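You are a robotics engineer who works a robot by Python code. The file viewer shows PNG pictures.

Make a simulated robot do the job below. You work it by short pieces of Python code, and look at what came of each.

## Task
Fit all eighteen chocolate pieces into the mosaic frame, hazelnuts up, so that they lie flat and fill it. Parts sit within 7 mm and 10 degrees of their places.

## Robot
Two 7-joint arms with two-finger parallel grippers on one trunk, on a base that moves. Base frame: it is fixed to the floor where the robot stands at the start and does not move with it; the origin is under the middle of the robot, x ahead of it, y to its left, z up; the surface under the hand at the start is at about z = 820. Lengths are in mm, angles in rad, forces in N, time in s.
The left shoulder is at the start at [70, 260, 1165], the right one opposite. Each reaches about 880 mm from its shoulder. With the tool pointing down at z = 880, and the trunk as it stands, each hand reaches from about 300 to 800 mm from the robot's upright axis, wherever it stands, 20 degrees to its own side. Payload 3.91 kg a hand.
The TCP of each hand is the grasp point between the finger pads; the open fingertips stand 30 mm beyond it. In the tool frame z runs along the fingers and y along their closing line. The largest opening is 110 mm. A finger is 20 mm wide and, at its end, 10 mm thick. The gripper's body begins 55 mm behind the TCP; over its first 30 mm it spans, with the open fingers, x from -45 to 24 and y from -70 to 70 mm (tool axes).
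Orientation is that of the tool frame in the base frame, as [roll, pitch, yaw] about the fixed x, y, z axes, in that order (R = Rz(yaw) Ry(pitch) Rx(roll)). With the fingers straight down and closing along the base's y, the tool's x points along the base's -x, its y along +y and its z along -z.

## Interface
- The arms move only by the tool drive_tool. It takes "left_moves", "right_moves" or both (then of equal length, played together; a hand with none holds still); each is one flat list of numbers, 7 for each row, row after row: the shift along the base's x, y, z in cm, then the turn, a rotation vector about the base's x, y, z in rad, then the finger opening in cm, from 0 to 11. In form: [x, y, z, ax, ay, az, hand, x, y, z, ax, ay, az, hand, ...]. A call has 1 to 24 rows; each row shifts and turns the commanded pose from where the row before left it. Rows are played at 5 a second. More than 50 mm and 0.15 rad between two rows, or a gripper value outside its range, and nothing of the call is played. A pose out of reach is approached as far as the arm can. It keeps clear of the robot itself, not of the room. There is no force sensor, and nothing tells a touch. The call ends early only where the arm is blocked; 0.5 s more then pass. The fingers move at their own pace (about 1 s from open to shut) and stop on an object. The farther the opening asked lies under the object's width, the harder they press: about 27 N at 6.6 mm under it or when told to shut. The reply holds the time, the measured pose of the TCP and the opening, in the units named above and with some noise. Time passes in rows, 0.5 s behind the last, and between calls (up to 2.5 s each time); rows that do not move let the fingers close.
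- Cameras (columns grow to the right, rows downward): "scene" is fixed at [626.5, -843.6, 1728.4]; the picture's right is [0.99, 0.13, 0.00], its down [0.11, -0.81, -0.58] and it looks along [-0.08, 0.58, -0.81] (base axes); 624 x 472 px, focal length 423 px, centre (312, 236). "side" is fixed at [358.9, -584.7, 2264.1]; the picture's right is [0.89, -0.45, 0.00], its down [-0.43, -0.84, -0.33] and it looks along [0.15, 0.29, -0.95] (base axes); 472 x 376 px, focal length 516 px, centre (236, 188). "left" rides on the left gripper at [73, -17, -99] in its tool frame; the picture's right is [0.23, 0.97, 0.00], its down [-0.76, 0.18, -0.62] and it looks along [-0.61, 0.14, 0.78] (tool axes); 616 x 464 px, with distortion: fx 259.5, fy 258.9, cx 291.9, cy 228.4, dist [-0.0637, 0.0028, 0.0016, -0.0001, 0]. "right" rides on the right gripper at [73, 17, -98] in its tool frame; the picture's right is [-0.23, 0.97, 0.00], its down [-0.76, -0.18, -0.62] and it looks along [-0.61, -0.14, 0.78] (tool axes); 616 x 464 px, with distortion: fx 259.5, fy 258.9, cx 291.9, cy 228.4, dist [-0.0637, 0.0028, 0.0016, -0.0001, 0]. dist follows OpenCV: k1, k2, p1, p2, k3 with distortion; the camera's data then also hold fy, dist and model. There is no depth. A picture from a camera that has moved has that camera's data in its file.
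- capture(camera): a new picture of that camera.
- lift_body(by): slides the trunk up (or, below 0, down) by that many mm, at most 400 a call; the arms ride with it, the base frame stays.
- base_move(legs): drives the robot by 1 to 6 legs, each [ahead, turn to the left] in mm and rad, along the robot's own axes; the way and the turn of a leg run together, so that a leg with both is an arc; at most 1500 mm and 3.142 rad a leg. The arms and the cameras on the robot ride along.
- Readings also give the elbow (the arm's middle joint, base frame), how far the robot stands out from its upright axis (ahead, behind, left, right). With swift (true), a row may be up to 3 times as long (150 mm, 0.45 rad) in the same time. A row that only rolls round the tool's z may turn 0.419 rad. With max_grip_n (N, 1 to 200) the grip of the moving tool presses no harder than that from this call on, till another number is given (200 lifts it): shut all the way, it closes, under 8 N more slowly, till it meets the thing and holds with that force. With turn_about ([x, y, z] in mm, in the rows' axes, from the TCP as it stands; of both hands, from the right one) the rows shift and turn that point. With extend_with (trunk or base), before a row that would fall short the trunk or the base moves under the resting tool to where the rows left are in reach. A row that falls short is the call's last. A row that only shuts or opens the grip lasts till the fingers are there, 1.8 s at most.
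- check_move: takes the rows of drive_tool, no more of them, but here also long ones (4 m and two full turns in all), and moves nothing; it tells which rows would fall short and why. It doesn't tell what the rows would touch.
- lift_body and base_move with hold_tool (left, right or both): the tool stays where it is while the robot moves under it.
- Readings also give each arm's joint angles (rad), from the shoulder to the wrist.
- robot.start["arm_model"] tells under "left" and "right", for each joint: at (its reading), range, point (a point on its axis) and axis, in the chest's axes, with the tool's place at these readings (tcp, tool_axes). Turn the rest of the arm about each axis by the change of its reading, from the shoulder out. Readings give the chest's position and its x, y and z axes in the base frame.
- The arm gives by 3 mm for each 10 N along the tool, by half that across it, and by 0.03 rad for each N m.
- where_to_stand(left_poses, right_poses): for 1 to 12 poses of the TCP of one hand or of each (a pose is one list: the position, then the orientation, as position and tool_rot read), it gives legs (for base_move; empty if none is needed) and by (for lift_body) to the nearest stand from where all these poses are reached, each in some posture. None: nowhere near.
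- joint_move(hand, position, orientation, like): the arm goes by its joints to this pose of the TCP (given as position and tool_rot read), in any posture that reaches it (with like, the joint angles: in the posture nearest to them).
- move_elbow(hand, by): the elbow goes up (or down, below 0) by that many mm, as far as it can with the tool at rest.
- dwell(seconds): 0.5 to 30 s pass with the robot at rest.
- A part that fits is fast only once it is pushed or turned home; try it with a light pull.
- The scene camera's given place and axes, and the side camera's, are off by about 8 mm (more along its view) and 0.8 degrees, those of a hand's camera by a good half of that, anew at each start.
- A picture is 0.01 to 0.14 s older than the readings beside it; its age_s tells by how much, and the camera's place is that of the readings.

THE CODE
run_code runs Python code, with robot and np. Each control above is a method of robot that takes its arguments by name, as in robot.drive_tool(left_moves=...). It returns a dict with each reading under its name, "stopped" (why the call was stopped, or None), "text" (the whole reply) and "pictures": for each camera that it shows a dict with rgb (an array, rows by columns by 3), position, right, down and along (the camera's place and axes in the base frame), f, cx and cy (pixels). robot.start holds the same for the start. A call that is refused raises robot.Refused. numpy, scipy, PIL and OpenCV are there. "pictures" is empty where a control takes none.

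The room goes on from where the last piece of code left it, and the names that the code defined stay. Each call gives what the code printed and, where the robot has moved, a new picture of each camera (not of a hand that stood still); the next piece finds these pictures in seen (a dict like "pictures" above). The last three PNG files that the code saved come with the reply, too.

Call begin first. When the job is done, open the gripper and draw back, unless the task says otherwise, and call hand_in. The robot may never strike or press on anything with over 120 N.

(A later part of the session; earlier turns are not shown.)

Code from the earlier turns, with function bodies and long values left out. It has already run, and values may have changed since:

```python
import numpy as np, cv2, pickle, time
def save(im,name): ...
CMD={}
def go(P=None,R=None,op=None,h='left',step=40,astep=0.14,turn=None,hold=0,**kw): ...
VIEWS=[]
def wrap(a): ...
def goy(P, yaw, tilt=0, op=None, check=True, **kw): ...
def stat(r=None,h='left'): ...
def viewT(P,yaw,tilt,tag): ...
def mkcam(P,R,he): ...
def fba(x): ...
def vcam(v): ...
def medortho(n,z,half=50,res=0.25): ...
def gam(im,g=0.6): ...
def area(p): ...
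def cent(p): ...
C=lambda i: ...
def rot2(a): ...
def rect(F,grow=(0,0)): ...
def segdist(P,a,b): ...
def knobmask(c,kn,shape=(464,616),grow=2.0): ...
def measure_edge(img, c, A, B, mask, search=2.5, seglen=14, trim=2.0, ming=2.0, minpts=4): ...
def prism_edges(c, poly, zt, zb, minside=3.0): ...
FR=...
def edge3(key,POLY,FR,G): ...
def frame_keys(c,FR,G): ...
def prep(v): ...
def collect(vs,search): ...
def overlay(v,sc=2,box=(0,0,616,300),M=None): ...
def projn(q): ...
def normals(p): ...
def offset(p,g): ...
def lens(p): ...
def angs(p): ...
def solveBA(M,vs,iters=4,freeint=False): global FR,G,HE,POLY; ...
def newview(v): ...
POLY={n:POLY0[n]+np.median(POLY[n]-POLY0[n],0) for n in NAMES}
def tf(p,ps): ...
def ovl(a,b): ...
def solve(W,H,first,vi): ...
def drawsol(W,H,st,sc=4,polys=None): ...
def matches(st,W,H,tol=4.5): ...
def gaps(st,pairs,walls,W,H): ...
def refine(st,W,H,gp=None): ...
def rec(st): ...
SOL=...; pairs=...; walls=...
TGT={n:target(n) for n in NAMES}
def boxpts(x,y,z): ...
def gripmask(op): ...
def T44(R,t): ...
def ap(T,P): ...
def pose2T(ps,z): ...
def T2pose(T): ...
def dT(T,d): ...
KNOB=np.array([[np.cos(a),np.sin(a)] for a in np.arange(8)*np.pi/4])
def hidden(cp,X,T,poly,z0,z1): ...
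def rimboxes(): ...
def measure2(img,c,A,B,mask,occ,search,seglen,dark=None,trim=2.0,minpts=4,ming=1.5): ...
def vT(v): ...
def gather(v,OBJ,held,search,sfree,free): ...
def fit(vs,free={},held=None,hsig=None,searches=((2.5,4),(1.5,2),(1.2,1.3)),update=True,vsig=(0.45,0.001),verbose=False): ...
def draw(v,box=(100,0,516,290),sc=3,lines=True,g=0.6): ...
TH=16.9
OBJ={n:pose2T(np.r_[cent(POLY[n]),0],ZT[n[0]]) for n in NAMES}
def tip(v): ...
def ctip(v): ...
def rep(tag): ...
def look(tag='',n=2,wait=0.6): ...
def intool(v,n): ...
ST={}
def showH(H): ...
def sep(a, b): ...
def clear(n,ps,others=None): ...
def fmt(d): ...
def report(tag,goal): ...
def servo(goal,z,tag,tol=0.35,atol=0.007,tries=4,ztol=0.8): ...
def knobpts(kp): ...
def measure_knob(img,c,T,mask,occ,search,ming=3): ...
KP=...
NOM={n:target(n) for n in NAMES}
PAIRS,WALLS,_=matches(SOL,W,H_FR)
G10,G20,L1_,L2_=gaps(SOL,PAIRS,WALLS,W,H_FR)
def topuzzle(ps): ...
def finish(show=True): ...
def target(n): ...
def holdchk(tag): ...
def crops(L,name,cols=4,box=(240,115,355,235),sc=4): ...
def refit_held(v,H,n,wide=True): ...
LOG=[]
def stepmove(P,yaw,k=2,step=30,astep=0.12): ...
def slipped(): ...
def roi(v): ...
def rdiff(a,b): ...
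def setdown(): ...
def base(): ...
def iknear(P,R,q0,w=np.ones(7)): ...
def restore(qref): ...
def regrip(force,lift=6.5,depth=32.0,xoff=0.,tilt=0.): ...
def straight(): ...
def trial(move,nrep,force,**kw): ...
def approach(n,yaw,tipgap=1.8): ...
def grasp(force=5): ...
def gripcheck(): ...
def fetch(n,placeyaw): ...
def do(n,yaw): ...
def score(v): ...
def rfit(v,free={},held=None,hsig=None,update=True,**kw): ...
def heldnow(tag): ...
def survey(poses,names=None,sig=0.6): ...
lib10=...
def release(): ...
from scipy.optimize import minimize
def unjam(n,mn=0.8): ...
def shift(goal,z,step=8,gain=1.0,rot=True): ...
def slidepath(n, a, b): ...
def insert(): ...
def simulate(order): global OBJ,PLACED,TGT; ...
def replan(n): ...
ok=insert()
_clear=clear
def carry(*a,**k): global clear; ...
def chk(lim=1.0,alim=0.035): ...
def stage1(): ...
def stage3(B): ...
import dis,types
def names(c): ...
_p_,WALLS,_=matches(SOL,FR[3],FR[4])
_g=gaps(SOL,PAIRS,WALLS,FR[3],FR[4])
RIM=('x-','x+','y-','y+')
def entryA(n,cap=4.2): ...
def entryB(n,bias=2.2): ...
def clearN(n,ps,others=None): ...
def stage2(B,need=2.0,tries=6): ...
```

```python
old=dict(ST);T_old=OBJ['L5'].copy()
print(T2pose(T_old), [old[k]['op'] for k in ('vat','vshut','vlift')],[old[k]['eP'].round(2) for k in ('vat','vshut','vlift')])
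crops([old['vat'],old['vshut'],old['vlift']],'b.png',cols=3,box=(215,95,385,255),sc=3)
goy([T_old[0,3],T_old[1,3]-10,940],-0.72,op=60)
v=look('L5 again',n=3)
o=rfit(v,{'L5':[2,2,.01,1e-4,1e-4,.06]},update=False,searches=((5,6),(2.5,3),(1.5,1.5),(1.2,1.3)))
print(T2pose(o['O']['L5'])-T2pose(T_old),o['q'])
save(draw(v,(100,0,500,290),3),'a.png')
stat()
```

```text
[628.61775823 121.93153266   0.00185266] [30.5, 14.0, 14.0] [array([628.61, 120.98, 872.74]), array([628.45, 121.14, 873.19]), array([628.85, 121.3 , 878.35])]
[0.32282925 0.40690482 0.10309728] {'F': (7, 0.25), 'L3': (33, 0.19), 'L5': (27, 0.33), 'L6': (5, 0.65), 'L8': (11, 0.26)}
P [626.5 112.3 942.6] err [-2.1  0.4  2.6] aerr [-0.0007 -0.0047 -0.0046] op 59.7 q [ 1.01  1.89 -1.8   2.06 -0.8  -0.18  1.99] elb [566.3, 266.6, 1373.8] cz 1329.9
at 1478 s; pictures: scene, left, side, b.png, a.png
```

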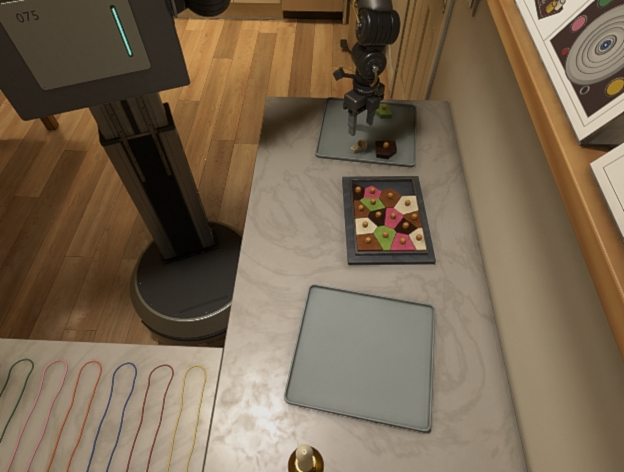

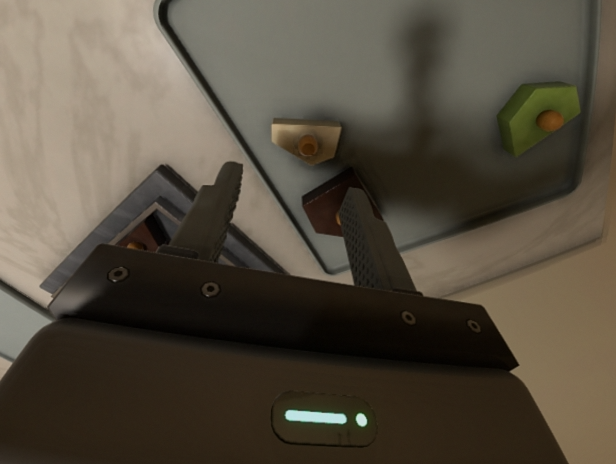

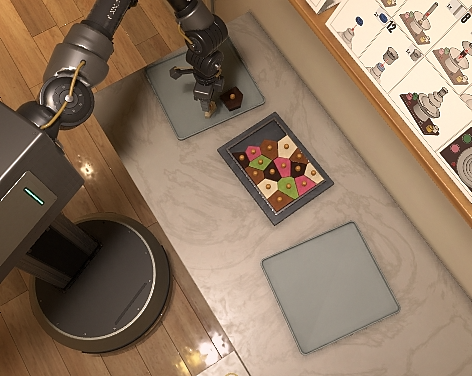

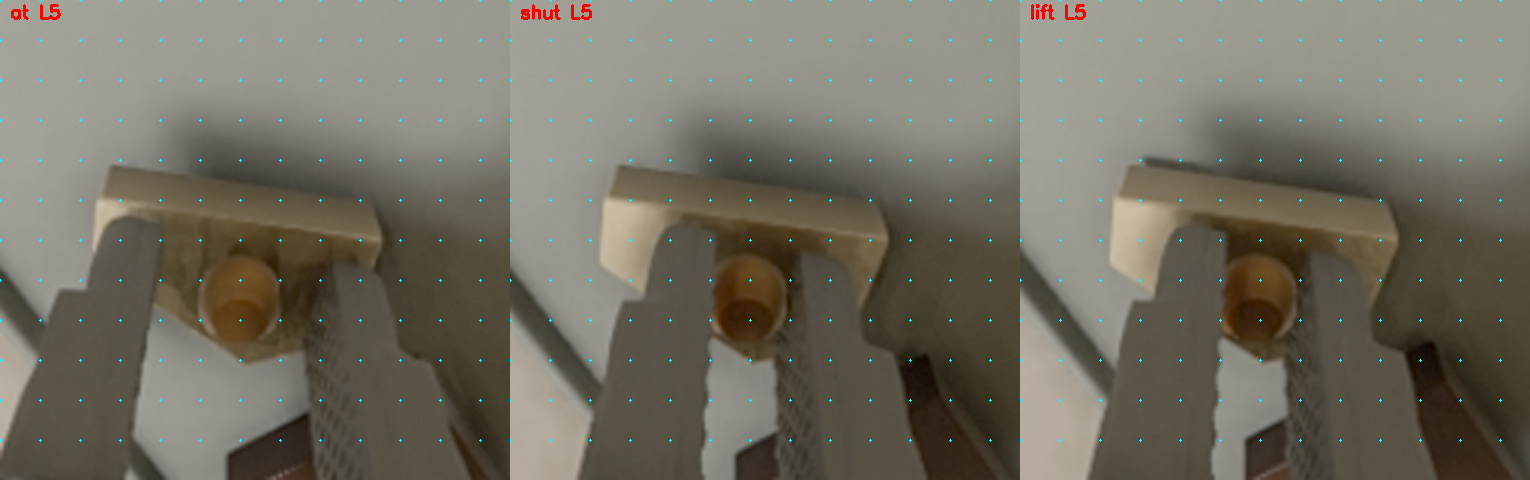

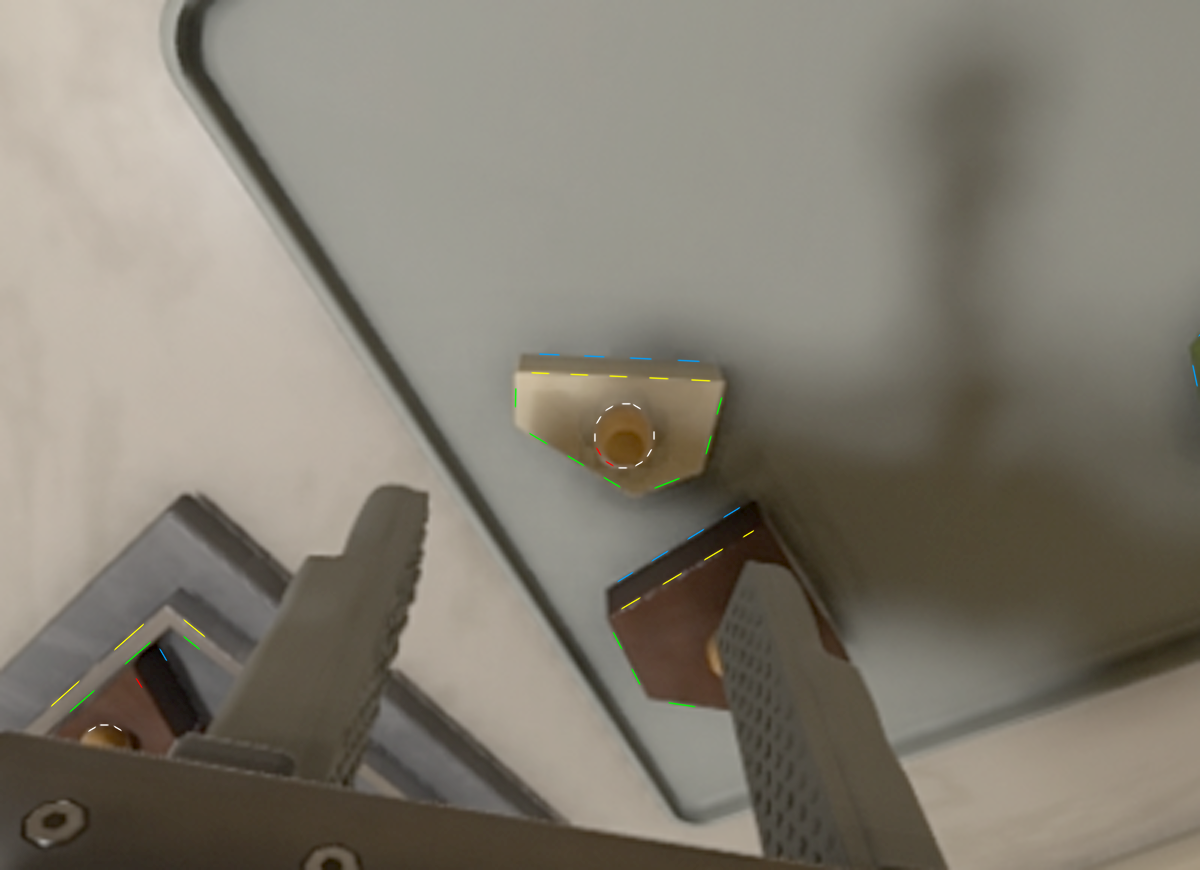

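```python
OBJ['L5']=o['O']['L5']
it_=VIEWS.items() if isinstance(VIEWS,dict) else enumerate(VIEWS)
for i_,w_ in it_:
    tg=w_.get('tag',w_.get('name',''))
    if str(tg).startswith(('lift','high','shut')): print(i_,tg,w_.get('op'),end=' | ')
print();print(list(VIEWS[-1].keys()) if not isinstance(VIEWS,dict) else None)
print({n:round(abs(area(POLY[n]))) for n in POLY})
print(KNOB, KP)
```

```text
73 shut R3 14.1 | 74 lift R3 14.1 | 75 high R3 14.1 | 96 shut R0 13.8 | 97 lift R0 13.8 | 98 high R0 0.1 | 105 shut R0 14.1 | 106 lift R0 14.1 | 186 shut R0 14.0 | 187 lift R0 14.0 | 188 high R0 14.0 | 201 shut R8 14.6 | 202 lift R8 14.6 | 203 high R8 14.6 | 220 shut R1 14.6 | 221 lift R1 14.6 | 222 high R1 14.6 | 234 shut R7 14.1 | 235 lift R7 14.1 | 236 high R7 14.1 | 249 shut R4 14.3 | 250 lift R4 14.3 | 251 high R4 14.3 | 265 shut R2 14.3 | 266 lift R2 14.3 | 267 high R2 14.3 | 286 shut L7 14.5 | 287 lift L7 14.5 | 288 high L7 14.5 | 303 shut L2 14.5 | 304 lift L2 14.5 | 305 high L2 14.5 | 319 shut R6 14.0 | 320 lift R6 14.0 | 321 high R6 14.0 | 336 shut R5 14.3 | 337 lift R5 14.3 | 338 high R5 14.3 | 367 shut L0 14.6 | 368 lift L0 14.6 | 369 high L0 14.6 | 382 shut L4 14.6 | 383 lift L4 14.6 | 384 high L4 14.6 | 400 shut L1 14.6 | 401 lift L1 14.6 | 402 high L1 14.6 | 416 shut L6 14.2 | 417 lift L6 14.2 | 418 high L6 14.2 | 440 shut L5 14.0 | 441 lift L5 14.0 | 442 high L5 0.0 | 
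['position', 'right', 'down', 'along', 'f', 'cx', 'cy', 'fy', 'dist', 'model', 'age_s', 'rgb', 'f32', 'tP', 'tR', 'cP', 'cR', 'q', 'op', 'tag', 'id', 'chest', 'kP', 'kR', 'mP', 'mR', 'eP', 'eR', 'g', 'M', 'O', 'h']
{'L0': 2893, 'L1': 1530, 'L2': 1807, 'L3': 2007, 'L4': 2632, 'L5': 1319, 'L6': 1419, 'L7': 2189, 'L8': 3444, 'R0': 2239, 'R1': 2706, 'R2': 2258, 'R3': 2524, 'R4': 1884, 'R5': 1547, 'R6': 1737, 'R7': 1966, 'R8': 1820}
[[ 1.          0.        ]
 [ 0.70710678  0.70710678]
 [ 0.          1.        ]
 [-0.70710678  0.70710678]
 [-1.          0.        ]
 [-0.70710678 -0.70710678]
 [-0.         -1.        ]
 [ 0.70710678 -0.70710678]] [ 7.60000619 10.36851799  7.0172889  15.28620969]
at 1478 s; pictures: none, as the robot has not moved
```

```python
rows_=[]
for w_ in VIEWS:
    tg=w_.get('tag','')
    if tg.startswith('lift') and w_.get('h'):
        n_,H_=w_['h'];ft=ap(H_,np.array([0,0,TH]));yw=np.arctan2(H_[1,0],H_[0,0])
        rows_.append((w_['op'],n_,w_['id'],ft.round(2),round(np.degrees(yw),1),round(np.degrees(yw)%45,1),round(np.degrees(yw)%30,1),round(np.degrees(yw)%60,1)))
for r_2 in sorted(rows_,key=lambda r:r[0]): print(*r_2)
print(LOG if len(str(LOG))<6000 else str(LOG)[:6000])
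print([(w_['id'],w_['tag'],w_['op']) for w_ in VIEWS[104:190]])
```

```text
0.36 32.14] 144.9 9.9 24.9 24.9
[{'t': 350.3, 'op': 13.9, 'rgb': array([[[201, 186, 165],
        [202, 185, 165],
        [199, 182, 162],
        ...,
        [ 62,  51,  38],
        [ 61,  51,  37],
        [ 59,  50,  35]],

       [[200, 185, 163],
        [200, 184, 163],
        [200, 182, 163],
        ...,
        [ 62,  52,  38],
        [ 62,  52,  37],
        [ 61,  52,  37]],

       [[199, 184, 162],
        [200, 184, 163],
        [199, 183, 163],
        ...,
        [ 63,  52,  38],
        [ 63,  53,  38],
        [ 62,  52,  37]],

       ...,

       [[ 63,  56,  48],
        [ 62,  54,  46],
        [ 62,  55,  47],
        ...,
        [164, 145, 120],
        [165, 146, 121],
        [166, 145, 121]],

       [[ 65,  58,  49],
        [ 65,  58,  49],
        [ 64,  57,  48],
        ...,
        [164, 146, 121],
        [164, 145, 120],
        [166, 146, 122]],

       [[ 67,  59,  50],
        [ 67,  60,  51],
        [ 66,  58,  50],
        ...,
        [164, 147, 122],
        [164, 146, 121],
        [165, 146, 122]]], shape=(464, 616, 3), dtype=uint8), 'P': array([ 735.9, -332.1,  874.8]), 'cP': array([ 733.82380952, -333.17619048,  875.73148821]), 'q': [0.199, 1.585, -1.035, 1.62, -0.733, -0.021, 1.504], 'yaw': np.float64(-1.460592653589793)}, {'t': 351.5, 'op': 13.9, 'rgb': array([[[118,  69,  39],
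        [119,  69,  40],
        [118,  68,  41],
        ...,
        [111,  99,  82],
        [112, 101,  83],
        [112, 101,  83]],

       [[118,  69,  40],
        [119,  70,  42],
        [118,  68,  41],
        ...,
        [112,  99,  82],
        [113, 100,  83],
        [112,  99,  83]],

       [[118,  69,  40],
        [118,  69,  41],
        [118,  69,  41],
        ...,
        [113, 100,  83],
        [113,  99,  82],
        [114, 100,  84]],

       ...,

       [[ 47,  39,  32],
        [ 44,  38,  30],
        [ 45,  39,  30],
        ...,
        [142, 127, 103],
        [143, 128, 104],
        [142, 127, 102]],

       [[ 46,  39,  32],
        [ 45,  39,  32],
        [ 46,  40,  32],
        ...,
        [142, 127, 103],
        [142, 127, 103],
        [141, 126, 103]],

       [[ 46,  39,  35],
        [ 48,  41,  35],
        [ 47,  40,  33],
        ...,
        [141, 126, 103],
        [141, 126, 103],
        [139, 126, 103]]], shape=(464, 616, 3), dtype=uint8), 'P': array([ 754. , -330.4,  876. ]), 'cP': array([ 751.74761905, -331.25238095,  875.76297642]), 'q': [0.197, 1.576, -1.021, 1.552, -0.747, 0.016, 1.005], 'yaw': np.float64(-1.9155926535897931)}, {'t': 352.7, 'op': 13.9, 'rgb': array([[[ 41,  38,  33],
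        [ 43,  39,  34],
        [ 44,  40,  35],
        ...,
        [115, 102,  85],
        [116, 103,  87],
        [114, 103,  86]],

       [[ 43,  38,  34],
        [ 43,  39,  34],
        [ 44,  40,  35],
        ...,
        [114, 102,  85],
        [114, 103,  85],
        [115, 103,  86]],

       [[ 42,  37,  33],
        [ 43,  37,  33],
        [ 43,  38,  34],
        ...,
        [115, 103,  86],
        [116, 104,  86],
        [116, 104,  86]],

       ...,

       [[ 43,  36,  29],
        [ 42,  35,  27],
        [ 41,  34,  26],
        ...,
        [134, 117,  92],
        [134, 117,  91],
        [135, 117,  92]],

       [[ 42,  35,  28],
        [ 43,  36,  29],
        [ 43,  36,  29],
        ...,
        [135, 118,  92],
        [135, 117,  92],
        [135, 116,  92]],

       [[ 44,  37,  30],
        [ 45,  39,  31],
        [ 45,  38,  32],
        ...,
        [135, 118,  92],
        [134, 117,  91],
        [134, 116,  92]]], shape=(464, 616, 3), dtype=uint8), 'P': array([ 771.8, -328.2,  875.5]), 'cP': array([ 769.67142857, -329.32857143,  875.79446463]), 'q': [0.202, 1.56, -1.005, 1.473, -0.768, 0.059, 0.492], 'yaw': np.float64(-2.378592653589793)}, {'t': 354.0, 'op': 13.9, 'rgb': array([[[ 10,   4,   2],
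        [ 11,   6,   3],
        [ 10,   6,   2],
        ...,
        [131, 118, 102],
        [130, 118, 103],
        [130, 118, 102]],

       [[ 12,   7,   4],
        [ 13,   8,   4],
        [ 12,   7,   3],
        ...,
        [131, 118, 102],
        [131, 118, 102],
        [131, 118, 101]],

       [[ 13,   8,   3],
        [ 12,   7,   3],
        [ 11,   7,   2],
        ...,
        [131, 118, 102],
        [132, 119, 103],
        [130, 117, 102]],

       ...,

       [[ 36,  28,  19],
        [ 36,  29,  19],
        [ 37,  29,  20],
        ...,
        [ 83,  67,  50],
        [ 87,  72,  54],
        [ 90,  76,  57]],

       [[ 36,  26,  19],
        [ 36,  27,  19],
        [ 35,  28,  19],
        ...,
        [ 83,  67,  51],
        [ 85,  69,  52],
        [ 89,  74,  55]],

       [[ 37,  28,  21],
        [ 37,  29,  20],
        [ 36,  29,  20],
        ...,
        [ 80,  65,  48],
        [ 83,  68,  50],
        [ 88,  73,  54]]], shape=(464, 616, 3), dtype=uint8), 'P': array([ 789.8, -326.7,  874.7]), 'cP': array([ 787.5952381 , -327.4047619 ,  875.82595284]), 'q': [0.216, 1.541, -0.995, 1.384, -0.798, 0.103, -0.023], 'yaw': np.float64(-2.8335926535897933)}, {'t': 355.3, 'op': 13.9, 'rgb': array([[[ 76,  63,  44],
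        [ 76,  63,  44],
        [ 74,  62,  43],
        ...,
        [156, 141, 124],
        [157, 142, 125],
        [156, 140, 124]],

       [[ 76,  63,  44],
        [ 76,  62,  44],
        [ 76,  63,  45],
        ...,
        [156, 140, 123],
        [156, 140, 124],
        [157, 141, 125]],

       [[ 76,  62,  44],
        [ 77,  63,  44],
        [ 76,  62,  44],
        ...,
        [156, 140, 123],
        [156, 140, 123],
        [157, 141, 124]],

       ...,

       [[ 45,  37,  27],
        [ 46,  37,  27],
        [ 46,  37,  27],
        ...,
        [ 43,  58,  31],
        [ 50,  66,  38],
        [ 56,  72,  44]],

       [[ 46,  38,  28],
        [ 45,  37,  27],
        [ 45,  37,  27],
        ...,
        [ 75,  90,  58],
        [ 76,  90,  59],
        [ 79,  93,  62]],

       [[ 46,  39,  29],
        [ 45,  38,  27],
        [ 45,
[(104, 'at R0', 32.1), (105, 'shut R0', 14.1), (106, 'lift R0', 14.1), (107, 'level', 14.1), (108, 'over strip', 14.1), (109, 'low', 14.1), (110, 'turn a', 14.1), (111, 'turn b', 14.1), (112, 'turn a', 14.1), (113, 'turn b', 14.1), (114, 'dwell', 14.1), (115, 'before', 14.1), (116, 'at R0', 26.0), (117, 'at R0', 26.0), (118, 'gripped', 13.7), (119, 'turn a', 13.7), (120, 'turn b', 13.7), (121, 'turn a', 13.7), (122, 'turn b', 13.7), (123, 'turn a', 13.7), (124, 'turn b', 13.7), (125, 'now', 13.7), (126, 'before', 13.7), (127, 'at R0', 25.3), (128, 'at R0', 25.3), (129, 'gripped', 13.9), (130, 'turn a', 13.9), (131, 'start', 13.9), (132, 'turn a', 13.9), (133, 'turn b', 13.9), (134, 'turn a', 13.9), (135, 'turn b', 13.9), (136, 'turn a', 13.9), (137, 'turn b', 13.9), (138, 'turn a', 13.9), (139, 'turn b', 13.9), (140, 'long 0', 13.9), (141, 'long 1', 13.9), (142, 'long 2', 13.9), (143, 'long 3', 13.9), (144, 'long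 4', 13.9), (145, 'long 5', 13.9), (146, 'long 6', 13.9), (147, 'long 7', 13.9), (148, 'long 8', 13.9), (149, 'long 9', 13.9), (150, 'before', 13.9), (151, 'at R0', 25.7), (152, 'at R0', 25.7), (153, 'gripped', 13.8), (154, 'trial', 13.8), (155, 'before', 13.8), (156, 'at R0', 26.0), (157, 'at R0', 26.0), (158, 'at R0', 26.0), (159, 'gripped', 14.2), (160, 'trial', 14.2), (161, 'before', 14.2), (162, 'at R0', 25.9), (163, 'at R0', 25.9), (164, 'gripped', 14.1), (165, 'trial', 14.1), (166, 'before', 13.9), (167, 'at R0', 26.3), (168, 'at R0', 26.3), (169, 'gripped', 14.1), (170, 'before', 14.1), (171, 'down R0', 25.8), (172, 'at R0', 32.2), (173, 'at R0', 32.2), (174, 'gripped', 14.5), (175, 'trial', 14.5), (176, 'before', 14.5), (177, 'at R0', 25.6), (178, 'at R0', 25.6), (179, 'at R0', 25.6), (180, 'gripped', 14.5), (181, 'before', 14.5), (182, 'down R0', 25.6), (183, 'pre R0', 30.5), (184, 'at R0', 30.5), (185, 'at R0', 30.5), (186, 'shut R0', 14.0), (187, 'lift R0', 14.0), (188, 'high R0', 14.0), (189, 'hover R0', 14.0)]
at 1478 s; pictures: none, as the robot has not moved
```

```python
for r_2 in sorted(rows_,key=lambda r:r[0]): print(*r_2)
for w_ in VIEWS[104:190]:
    if w_['tag']=='gripped' and w_.get('h'):
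        n_,H_=w_['h'];print(w_['id'],w_['op'],ap(H_,np.array([0,0,TH])).round(2),round(np.degrees(np.arctan2(H_[1,0],H_[0,0])),1))
for w_ in VIEWS[104:190]:
    if w_['tag'] in('before','trial','now','long 9') and w_.get('h'):
        n_,H_=w_['h'];print(w_['id'],w_['tag'],w_['op'],ap(H_,np.array([0,0,TH])).round(2))
```

```text
13.8 R0 97 [-0.15  0.58 32.99] 15.6 15.6 15.6 15.6
14.0 R0 187 [-0.09  0.48 32.23] 13.8 13.8 13.8 13.8
14.0 R6 320 [-0.37  0.19 32.43] 128.3 38.3 8.3 8.3
14.0 L5 441 [ 0.42  0.39 31.66] 138.3 3.3 18.3 18.3
14.1 R3 74 [ 0.44  0.44 33.66] 84.2 39.2 24.2 24.2
14.1 R0 106 [-0.03  0.51 31.27] 13.9 13.9 13.9 13.9
14.1 R7 235 [-0.4   0.23 31.48] 85.3 40.3 25.3 25.3
14.2 L6 417 [-0.25  0.64 31.96] 81.3 36.3 21.3 21.3
14.3 R4 250 [ 0.11  0.39 31.78] 127.2 37.2 7.2 7.2
14.3 R2 266 [ 0.3   0.28 31.85] 124.6 34.6 4.6 4.6
14.3 R5 337 [-0.56  0.2  31.83] 128.6 38.6 8.6 8.6
14.5 L7 287 [-0.47  0.51 31.21] -25.1 19.9 4.9 34.9
14.5 L2 304 [-0.31  0.1  31.84] 167.6 32.6 17.6 47.6
14.6 R8 202 [-0.88  0.54 31.65] 31.5 31.5 1.5 31.5
14.6 R1 221 [ 0.27  0.32 31.66] 125.9 35.9 5.9 5.9
14.6 L0 368 [-0.3   0.31 32.25] 71.1 26.1 11.1 11.1
14.6 L4 383 [ 0.03  0.37 32.57] 27.2 27.2 27.2 27.2
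14.6 L1 401 [-0.24  0.36 32.14] 144.9 9.9 24.9 24.9
118 13.7 [-0.77  0.39 37.43] 15.0
115 before 14.1 [-0.09  0.34 35.19]
125 now 13.7 [-2.92 -0.   37.69]
126 before 13.7 [-2.94  0.01 37.76]
149 long 9 13.9 [-3.65  0.28 38.69]
150 before 13.9 [-3.55  0.21 38.74]
155 before 13.8 [-3.48 -0.37 38.89]
161 before 14.2 [-2.49  0.2  37.42]
166 before 13.9 [-3.47  1.22 37.52]
170 before 14.1 [-3.7   0.28 37.89]
176 before 14.5 [-4.14  0.06 38.08]
181 before 14.5 [-3.43 -0.44 37.35]
at 1478 s; pictures: none, as the robot has not moved
```

```python
src_=lib10[lib10.index('def carry():'):lib10.index('def fetch(')].replace('def carry():','def _carry():').replace('zt=878+','zt=ZCARRY+').replace("CMD['left'][1],0,14,0.1)","CMD['left'][1],0,7,0.1)").replace("P,R,0,28,0.125,turn","P,R,0,18,0.1,turn")
exec(src_);ZCARRY=863
n='L5';replan(n);turn=wrap(NOM[n][2]-T2pose(OBJ[n])[2]);print(turn)
approach(n,-1.3-turn);grasp(3);ST['turn']=turn
P_=CMD['left'][0].copy()
for k in range(2):
    go(P_+[0,0,4],step=2);go(P_+[-8,-8,2],step=4);go(P_,step=4)
    v,T=heldnow('test');print(v['op'],ST['dH'].round(3),T[2,3].round(1))
crops([ST['vshut'],ST['vlift'],v],'b.png',cols=3,box=(215,95,385,255),sc=3)
stat()
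```

```text
target-nominal [-0.153 -0.874  0.003] x-:0.8 y+:2.1 L1:3.1 L6:1.5
-0.8881346129704824
pre err [ 1.63  1.49 -1.29] piece moved [-0.21 -0.21] (29, 0.51)
nut foot in tool [-0.42  0.8  31.62] (27, 0.73)
in hand: op 14.6 foot [ 0.18  0.26 31.79] tilt [0.007 0.   ] change [ 0.242 -0.215  0.043 -0.001 -0.004  0.001] sd [0.104 0.093 0.175 0.003 0.003 0.004] (36, 0.5) bottom z 831.3
14.6 [-0.009 -0.125  0.009  0.    -0.004  0.002] 830.4
14.6 [-0.021 -0.125  0.008  0.    -0.004  0.002] 829.7
P [627.5 122.1 879.5] err [-2.9 -1.3  1. ] aerr [0.0004 0.002  0.0013] op 14.6 q [ 1.    1.76 -2.04  1.92 -0.56 -0.19  2.26] elb [592.4, 239.0, 1344.1] cz 1332.7
at 1494 s; pictures: scene, left, side, b.png
```

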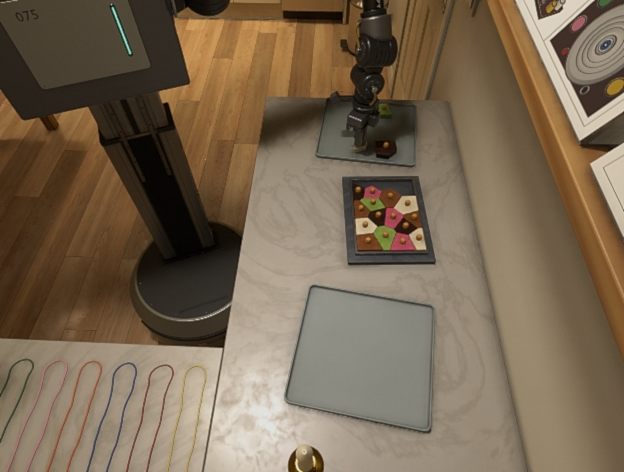

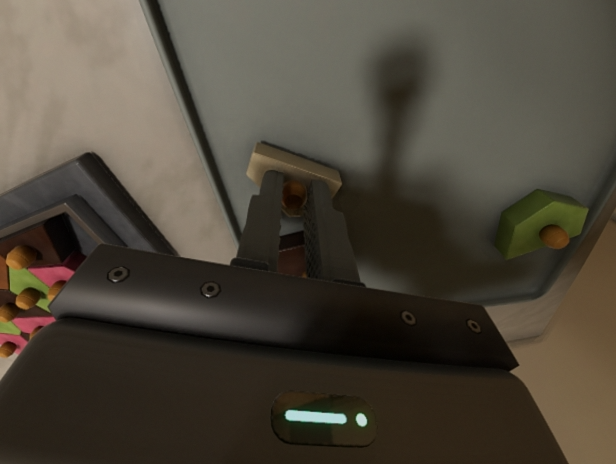

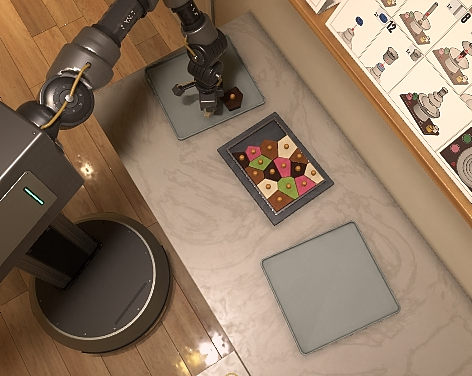

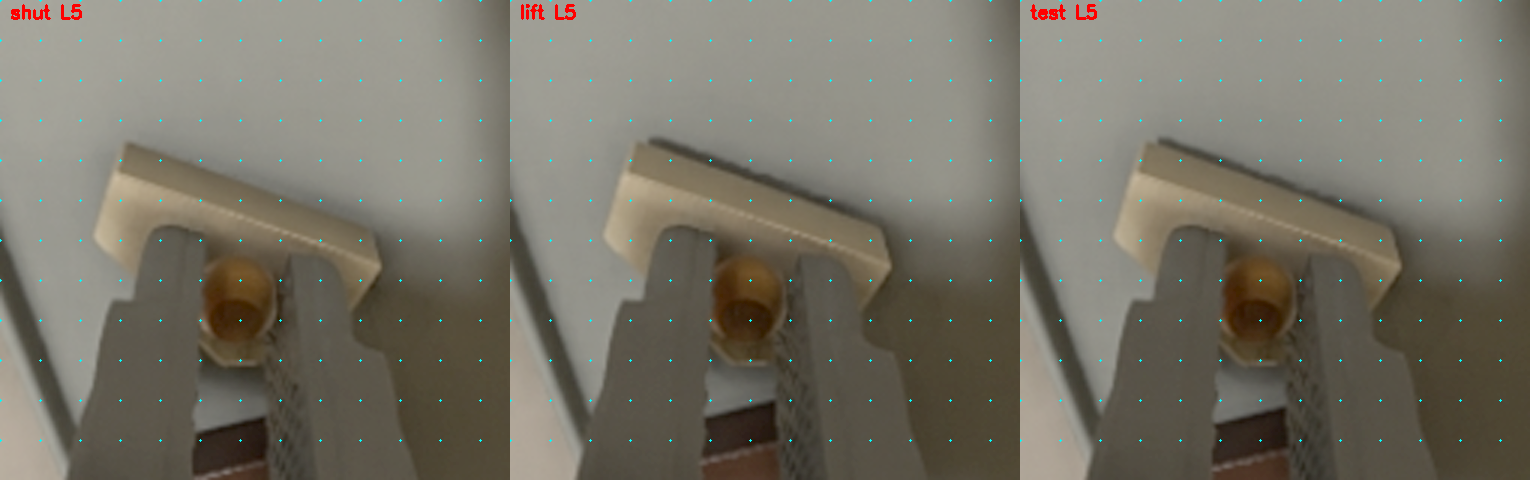

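```python
ok=carry(); print(ok)
save(draw(ST['v'],(100,0,500,290),3),'a.png')
print(ST['goal'],TGT['L5'],entryB('L5'))
stat()
```

```text
entry offset [0.825 3.307 0.   ] L1:5.3 L6:4.9
high   err -1.42 -1.24  0.08deg z 861.2 tilt [-0.002  0.008] | dH [ 0.27 -0.16 -0.54] [-0.001 -0.003  0.   ] | sd [0.09 0.1 ] q (18, 0.45)| L1:5.1 L6:3.2
grip check: nut shift [ 0.65 -0.34 -1.16] score 12
hover  err  0.35  0.33  0.07deg z 856.9 tilt [-0.003  0.011] | dH [ 0.27 -0.14 -0.61] [-0.001 -0.003  0.   ] | sd [0.09 0.09] q (18, 0.35)| L1:5.4 L6:5.3
True
[648.38178316 -36.00514996  -0.78023796] [647.55696783 -39.31233859  -0.78023796] [650.2828283  -39.95440325  -0.78502041]
P [649.4 -36.5 905.3] err [-2.4 -2.9 -0.2] aerr [-0.0021  0.      0.0044] op 14.6 q [ 1.04  1.5  -1.66  1.91 -0.98 -0.23  1.69] elb [634.5, 159.7, 1303.9] cz 1334.3
at 1499 s; pictures: scene, left, side, b.png, a.png
```

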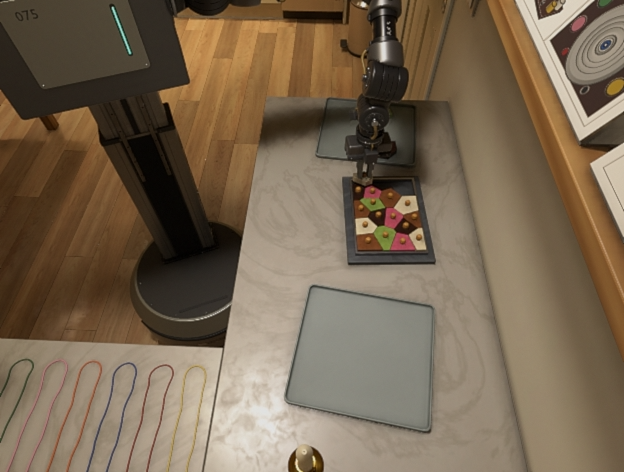

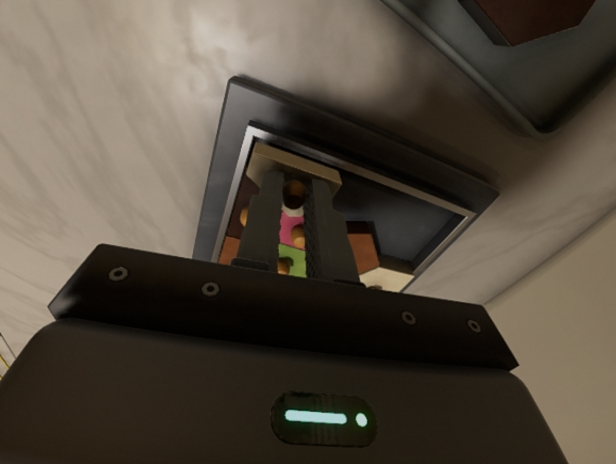

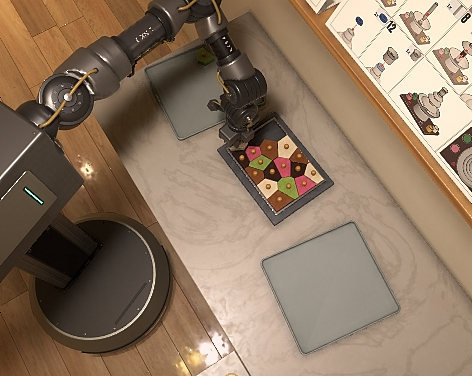

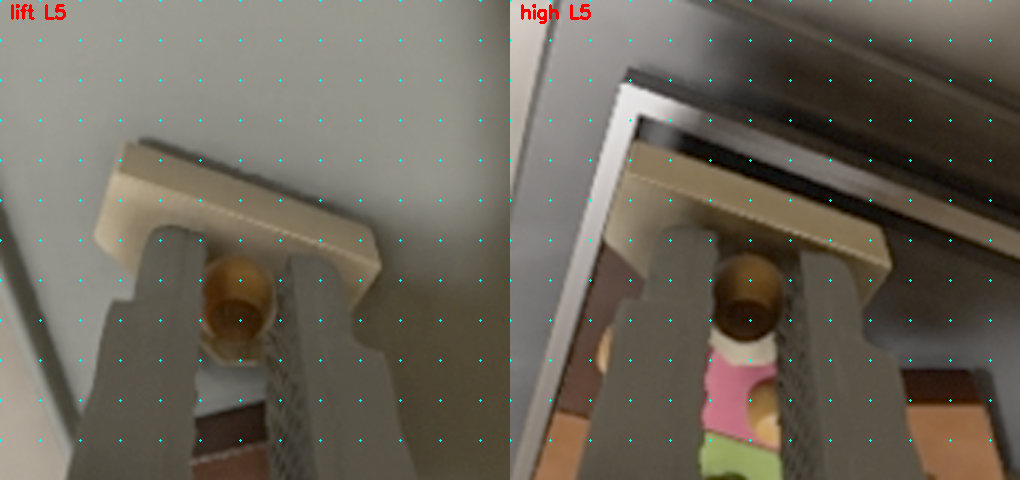

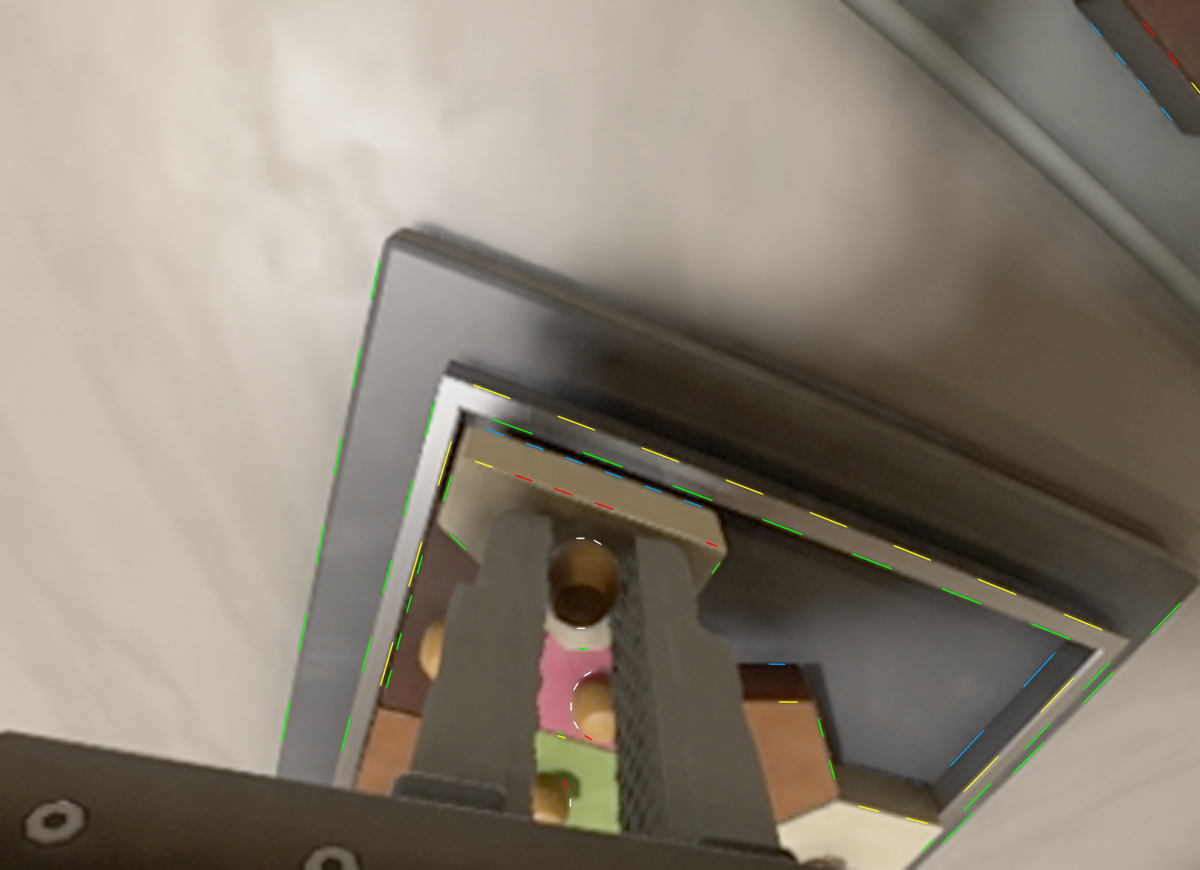

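```python
chk.__defaults__=(1.25,0.035)
stage1();GB=entryB('L5')
ok=stage2(GB);print('B',ok)
if ok:
    ok=stage3(GB);print('set',ok)
    if ok: finish()
if not ok: save(draw(ST['v'],(100,0,500,290),3),'a.png')
stat()
```

```text
A      err  0.52  0.53  0.06deg z 850.5 tilt [-0.003  0.01 ] | dH [ 0.2  -0.19 -0.6 ] [-0.001 -0.003  0.007] | sd [0.08 0.1 ] q (18, 0.47)| x-:2.7 y+:-1.6 L1:5.5 L6:5.6
B      err -0.14 -0.21  0.37deg z 850.5 tilt [-0.003  0.01 ] | dH [ 0.21 -0.12 -0.57] [-0.    -0.004  0.002] | sd [0.08 0.09] q (18, 0.39)| x-:3.2 y+:3.2 L1:0.9 L6:1.6
B True
in     err -1.00 -0.46 -0.17deg z 845.4 tilt [-0.004  0.011] | dH [ 0.23 -0.16 -0.61] [-0.001 -0.004  0.004] | sd [0.08 0.08] q (18, 0.4)| x-:2.3 y+:3.4 L1:1.2 L6:1.0
in     err -1.43  0.38 -0.17deg z 838.9 tilt [-0.003  0.01 ] | dH [ 0.51 -0.07 -0.68] [-0.    -0.002 -0.001] | sd [0.07 0.08] q (12, 0.49)| x-:2.0 y+:2.6 L1:2.2 L6:1.6
set    err  0.46  0.48  0.09deg z 837.1 tilt [-0.004  0.011] | dH [ 0.43 -0.03 -0.6 ] [-0.    -0.002 -0.001] | sd [0.07 0.08] q (12, 0.42)| x-:1.3 y+:1.6 L1:3.2 L6:2.1
set    err  0.72 -0.66  0.09deg z 837.9 tilt [-0.004  0.011] | dH [ 0.45 -0.03 -0.62] [-0.    -0.002 -0.001] | sd [0.07 0.08] q (12, 0.46)| x-:1.4 y+:2.8 L1:2.1 L6:1.1
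set    err  0.65  0.24  0.09deg z 836.7 tilt [-0.004  0.011] | dH [ 0.44 -0.05 -0.69] [-0.    -0.002  0.   ] | sd [0.07 0.08] q (12, 0.5)| x-:1.5 y+:1.9 L1:2.9 L6:2.0
set    err -0.16  0.14  0.08deg z 836.7 tilt [-0.004  0.011] | dH [ 0.34  0.11 -0.47] [ 0.    -0.002  0.001] | sd [0.07 0.08] q (12, 0.46)| x-:0.6 y+:1.9 L1:3.3 L6:1.6
set True
lying: dz 1.14 tilt [-0.034 -0.018]
L5 moved [-0.006  0.12   0.   ] off nominal [-0.323 -0.617  0.005] (69, 0.54)
L1 moved [ 0.031 -0.102  0.   ] off nominal [ 1.158 -2.049 -0.005] (38, 0.21)
L6 moved [ 0.248  0.066 -0.002] off nominal [ 0.253 -0.786  0.018] (15, 0.43)
gaps x-:0.6 y+:1.7 L1:3.5 L6:1.6
P [646.2 -39.2 945. ] err [-4.5 -2.  -0. ] aerr [-0.0018 -0.0011  0.002 ] op 24.5 q [ 1.09  1.55 -1.58  1.98 -1.12 -0.2   1.75] elb [631.6, 170.3, 1315.8] cz 1334.3
at 1514 s; pictures: scene, left, side, c.png
```

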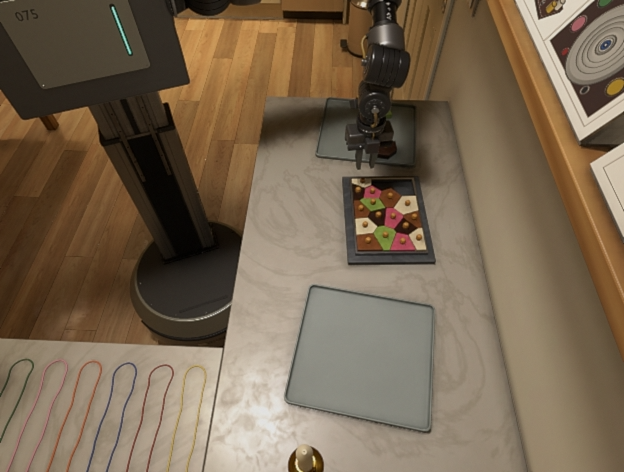

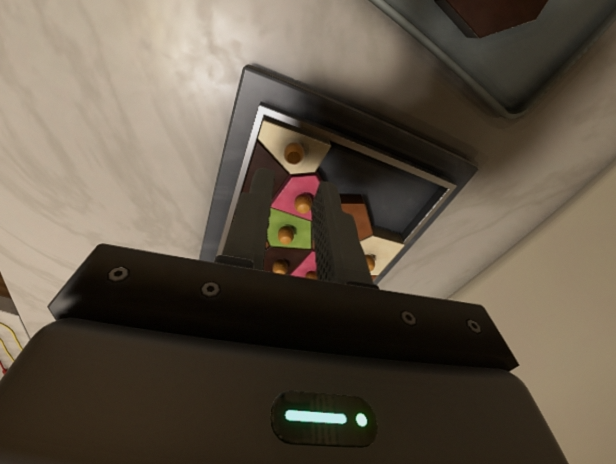

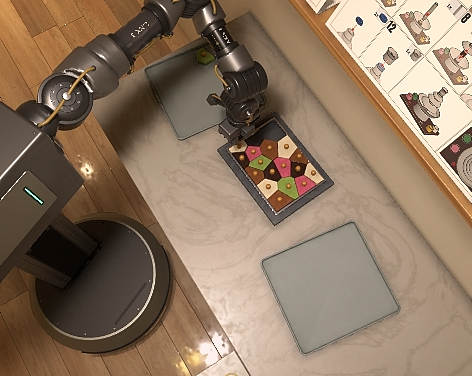

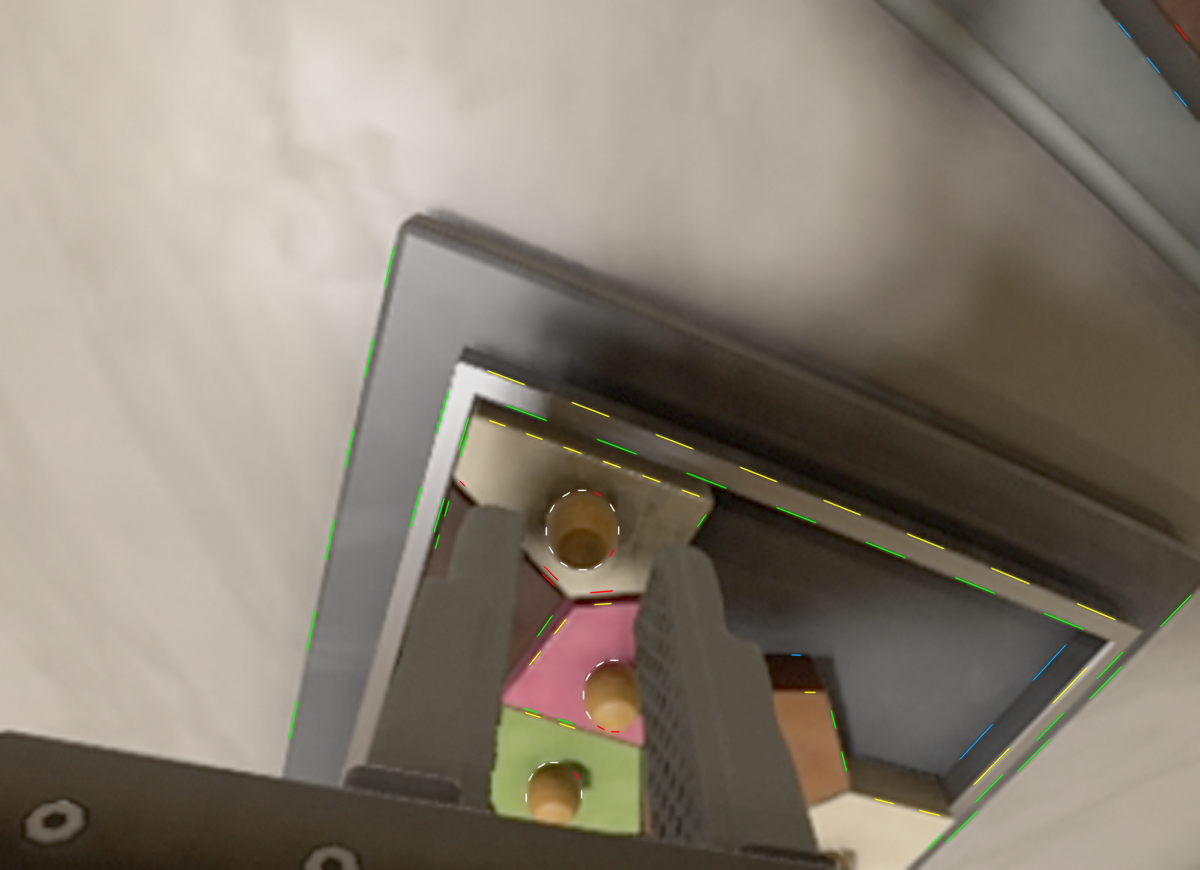

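```python
def fetch2(n,placeyaw,force=3):
    replan(n);turn=wrap(NOM[n][2]-T2pose(OBJ[n])[2]);print('turn',round(turn,2))
    approach(n,placeyaw-turn);grasp(force);ST['turn']=turn
    P_=CMD['left'][0].copy()
    go(P_+[0,0,4],step=2);go(P_+[-6,-6,2],step=3);go(P_,step=3)
    v,T=heldnow('test');print('hold test',v['op'],ST['dH'].round(3),T[2,3].round(1));chk(0.8,0.02)
    return carry()
ZCARRY=872
ok=fetch2('L3',-1.3);print(ok)
save(draw(ST['v'],(100,0,500,290),3),'a.png')
GB=entryB('L3');print(ST['goal'],TGT['L3'],GB,fmt(clear('L3',GB)))
stat()
```

```text
target-nominal [-0.839 -0.866 -0.002] y+:2.0 L4:1.7 L1:1.6 L5:1.0
turn 1.39
pre err [ 1.95  1.76 -1.29] piece moved [-0.22  0.  ] (27, 0.52)
nut foot in tool [ 0.95  0.9  31.54] (26, 0.38)
in hand: op 14.6 foot [ 1.3   0.47 31.72] tilt [-0.003 -0.003] change [ 0.386 -0.057  0.08  -0.    -0.001  0.005] sd [0.101 0.111 0.17  0.003 0.003 0.004] (36, 0.22) bottom z 830.5
hold test 14.6 [ 0.042 -0.446  0.061 -0.001  0.    -0.   ] 831.0
entry offset [3.422 5.313 0.   ] L4:4.7 L5:4.7
high   err  0.30  1.00 -0.22deg z 871.1 tilt [-0.002 -0.004] | dH [ 0.26 -0.65 -0.26] [-0.    -0.004 -0.014] | sd [0.1  0.09] q (23, 0.43)| L4:5.5 L5:5.0
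grip check: nut shift [ 0.47 -0.59 -0.62] score 15
hover  err -0.28 -0.85 -0.08deg z 856.4 tilt [-0.002 -0.004] | dH [ 0.25 -0.03 -0.48] [-0.    -0.004  0.002] | sd [0.09 0.07] q (23, 0.45)| L4:4.1 L5:4.4
True
[703.74909136 -31.85236767   1.38759329] [700.32684219 -37.16531208   1.38759329] [700.68182704 -38.00475267   1.38643759] y+:2.9 L4:0.8 L1:1.0 L5:1.4
P [703.3 -35.2 905.1] err [-4.2 -2.5 -0.3] aerr [ 0.0005  0.0018 -0.0052] op 14.6 q [ 1.03  1.48 -1.6   1.7  -1.01 -0.12  1.53] elb [636.9, 151.9, 1298.7] cz 1332.1
at 1536 s; pictures: scene, left, side, b.png, a.png
```

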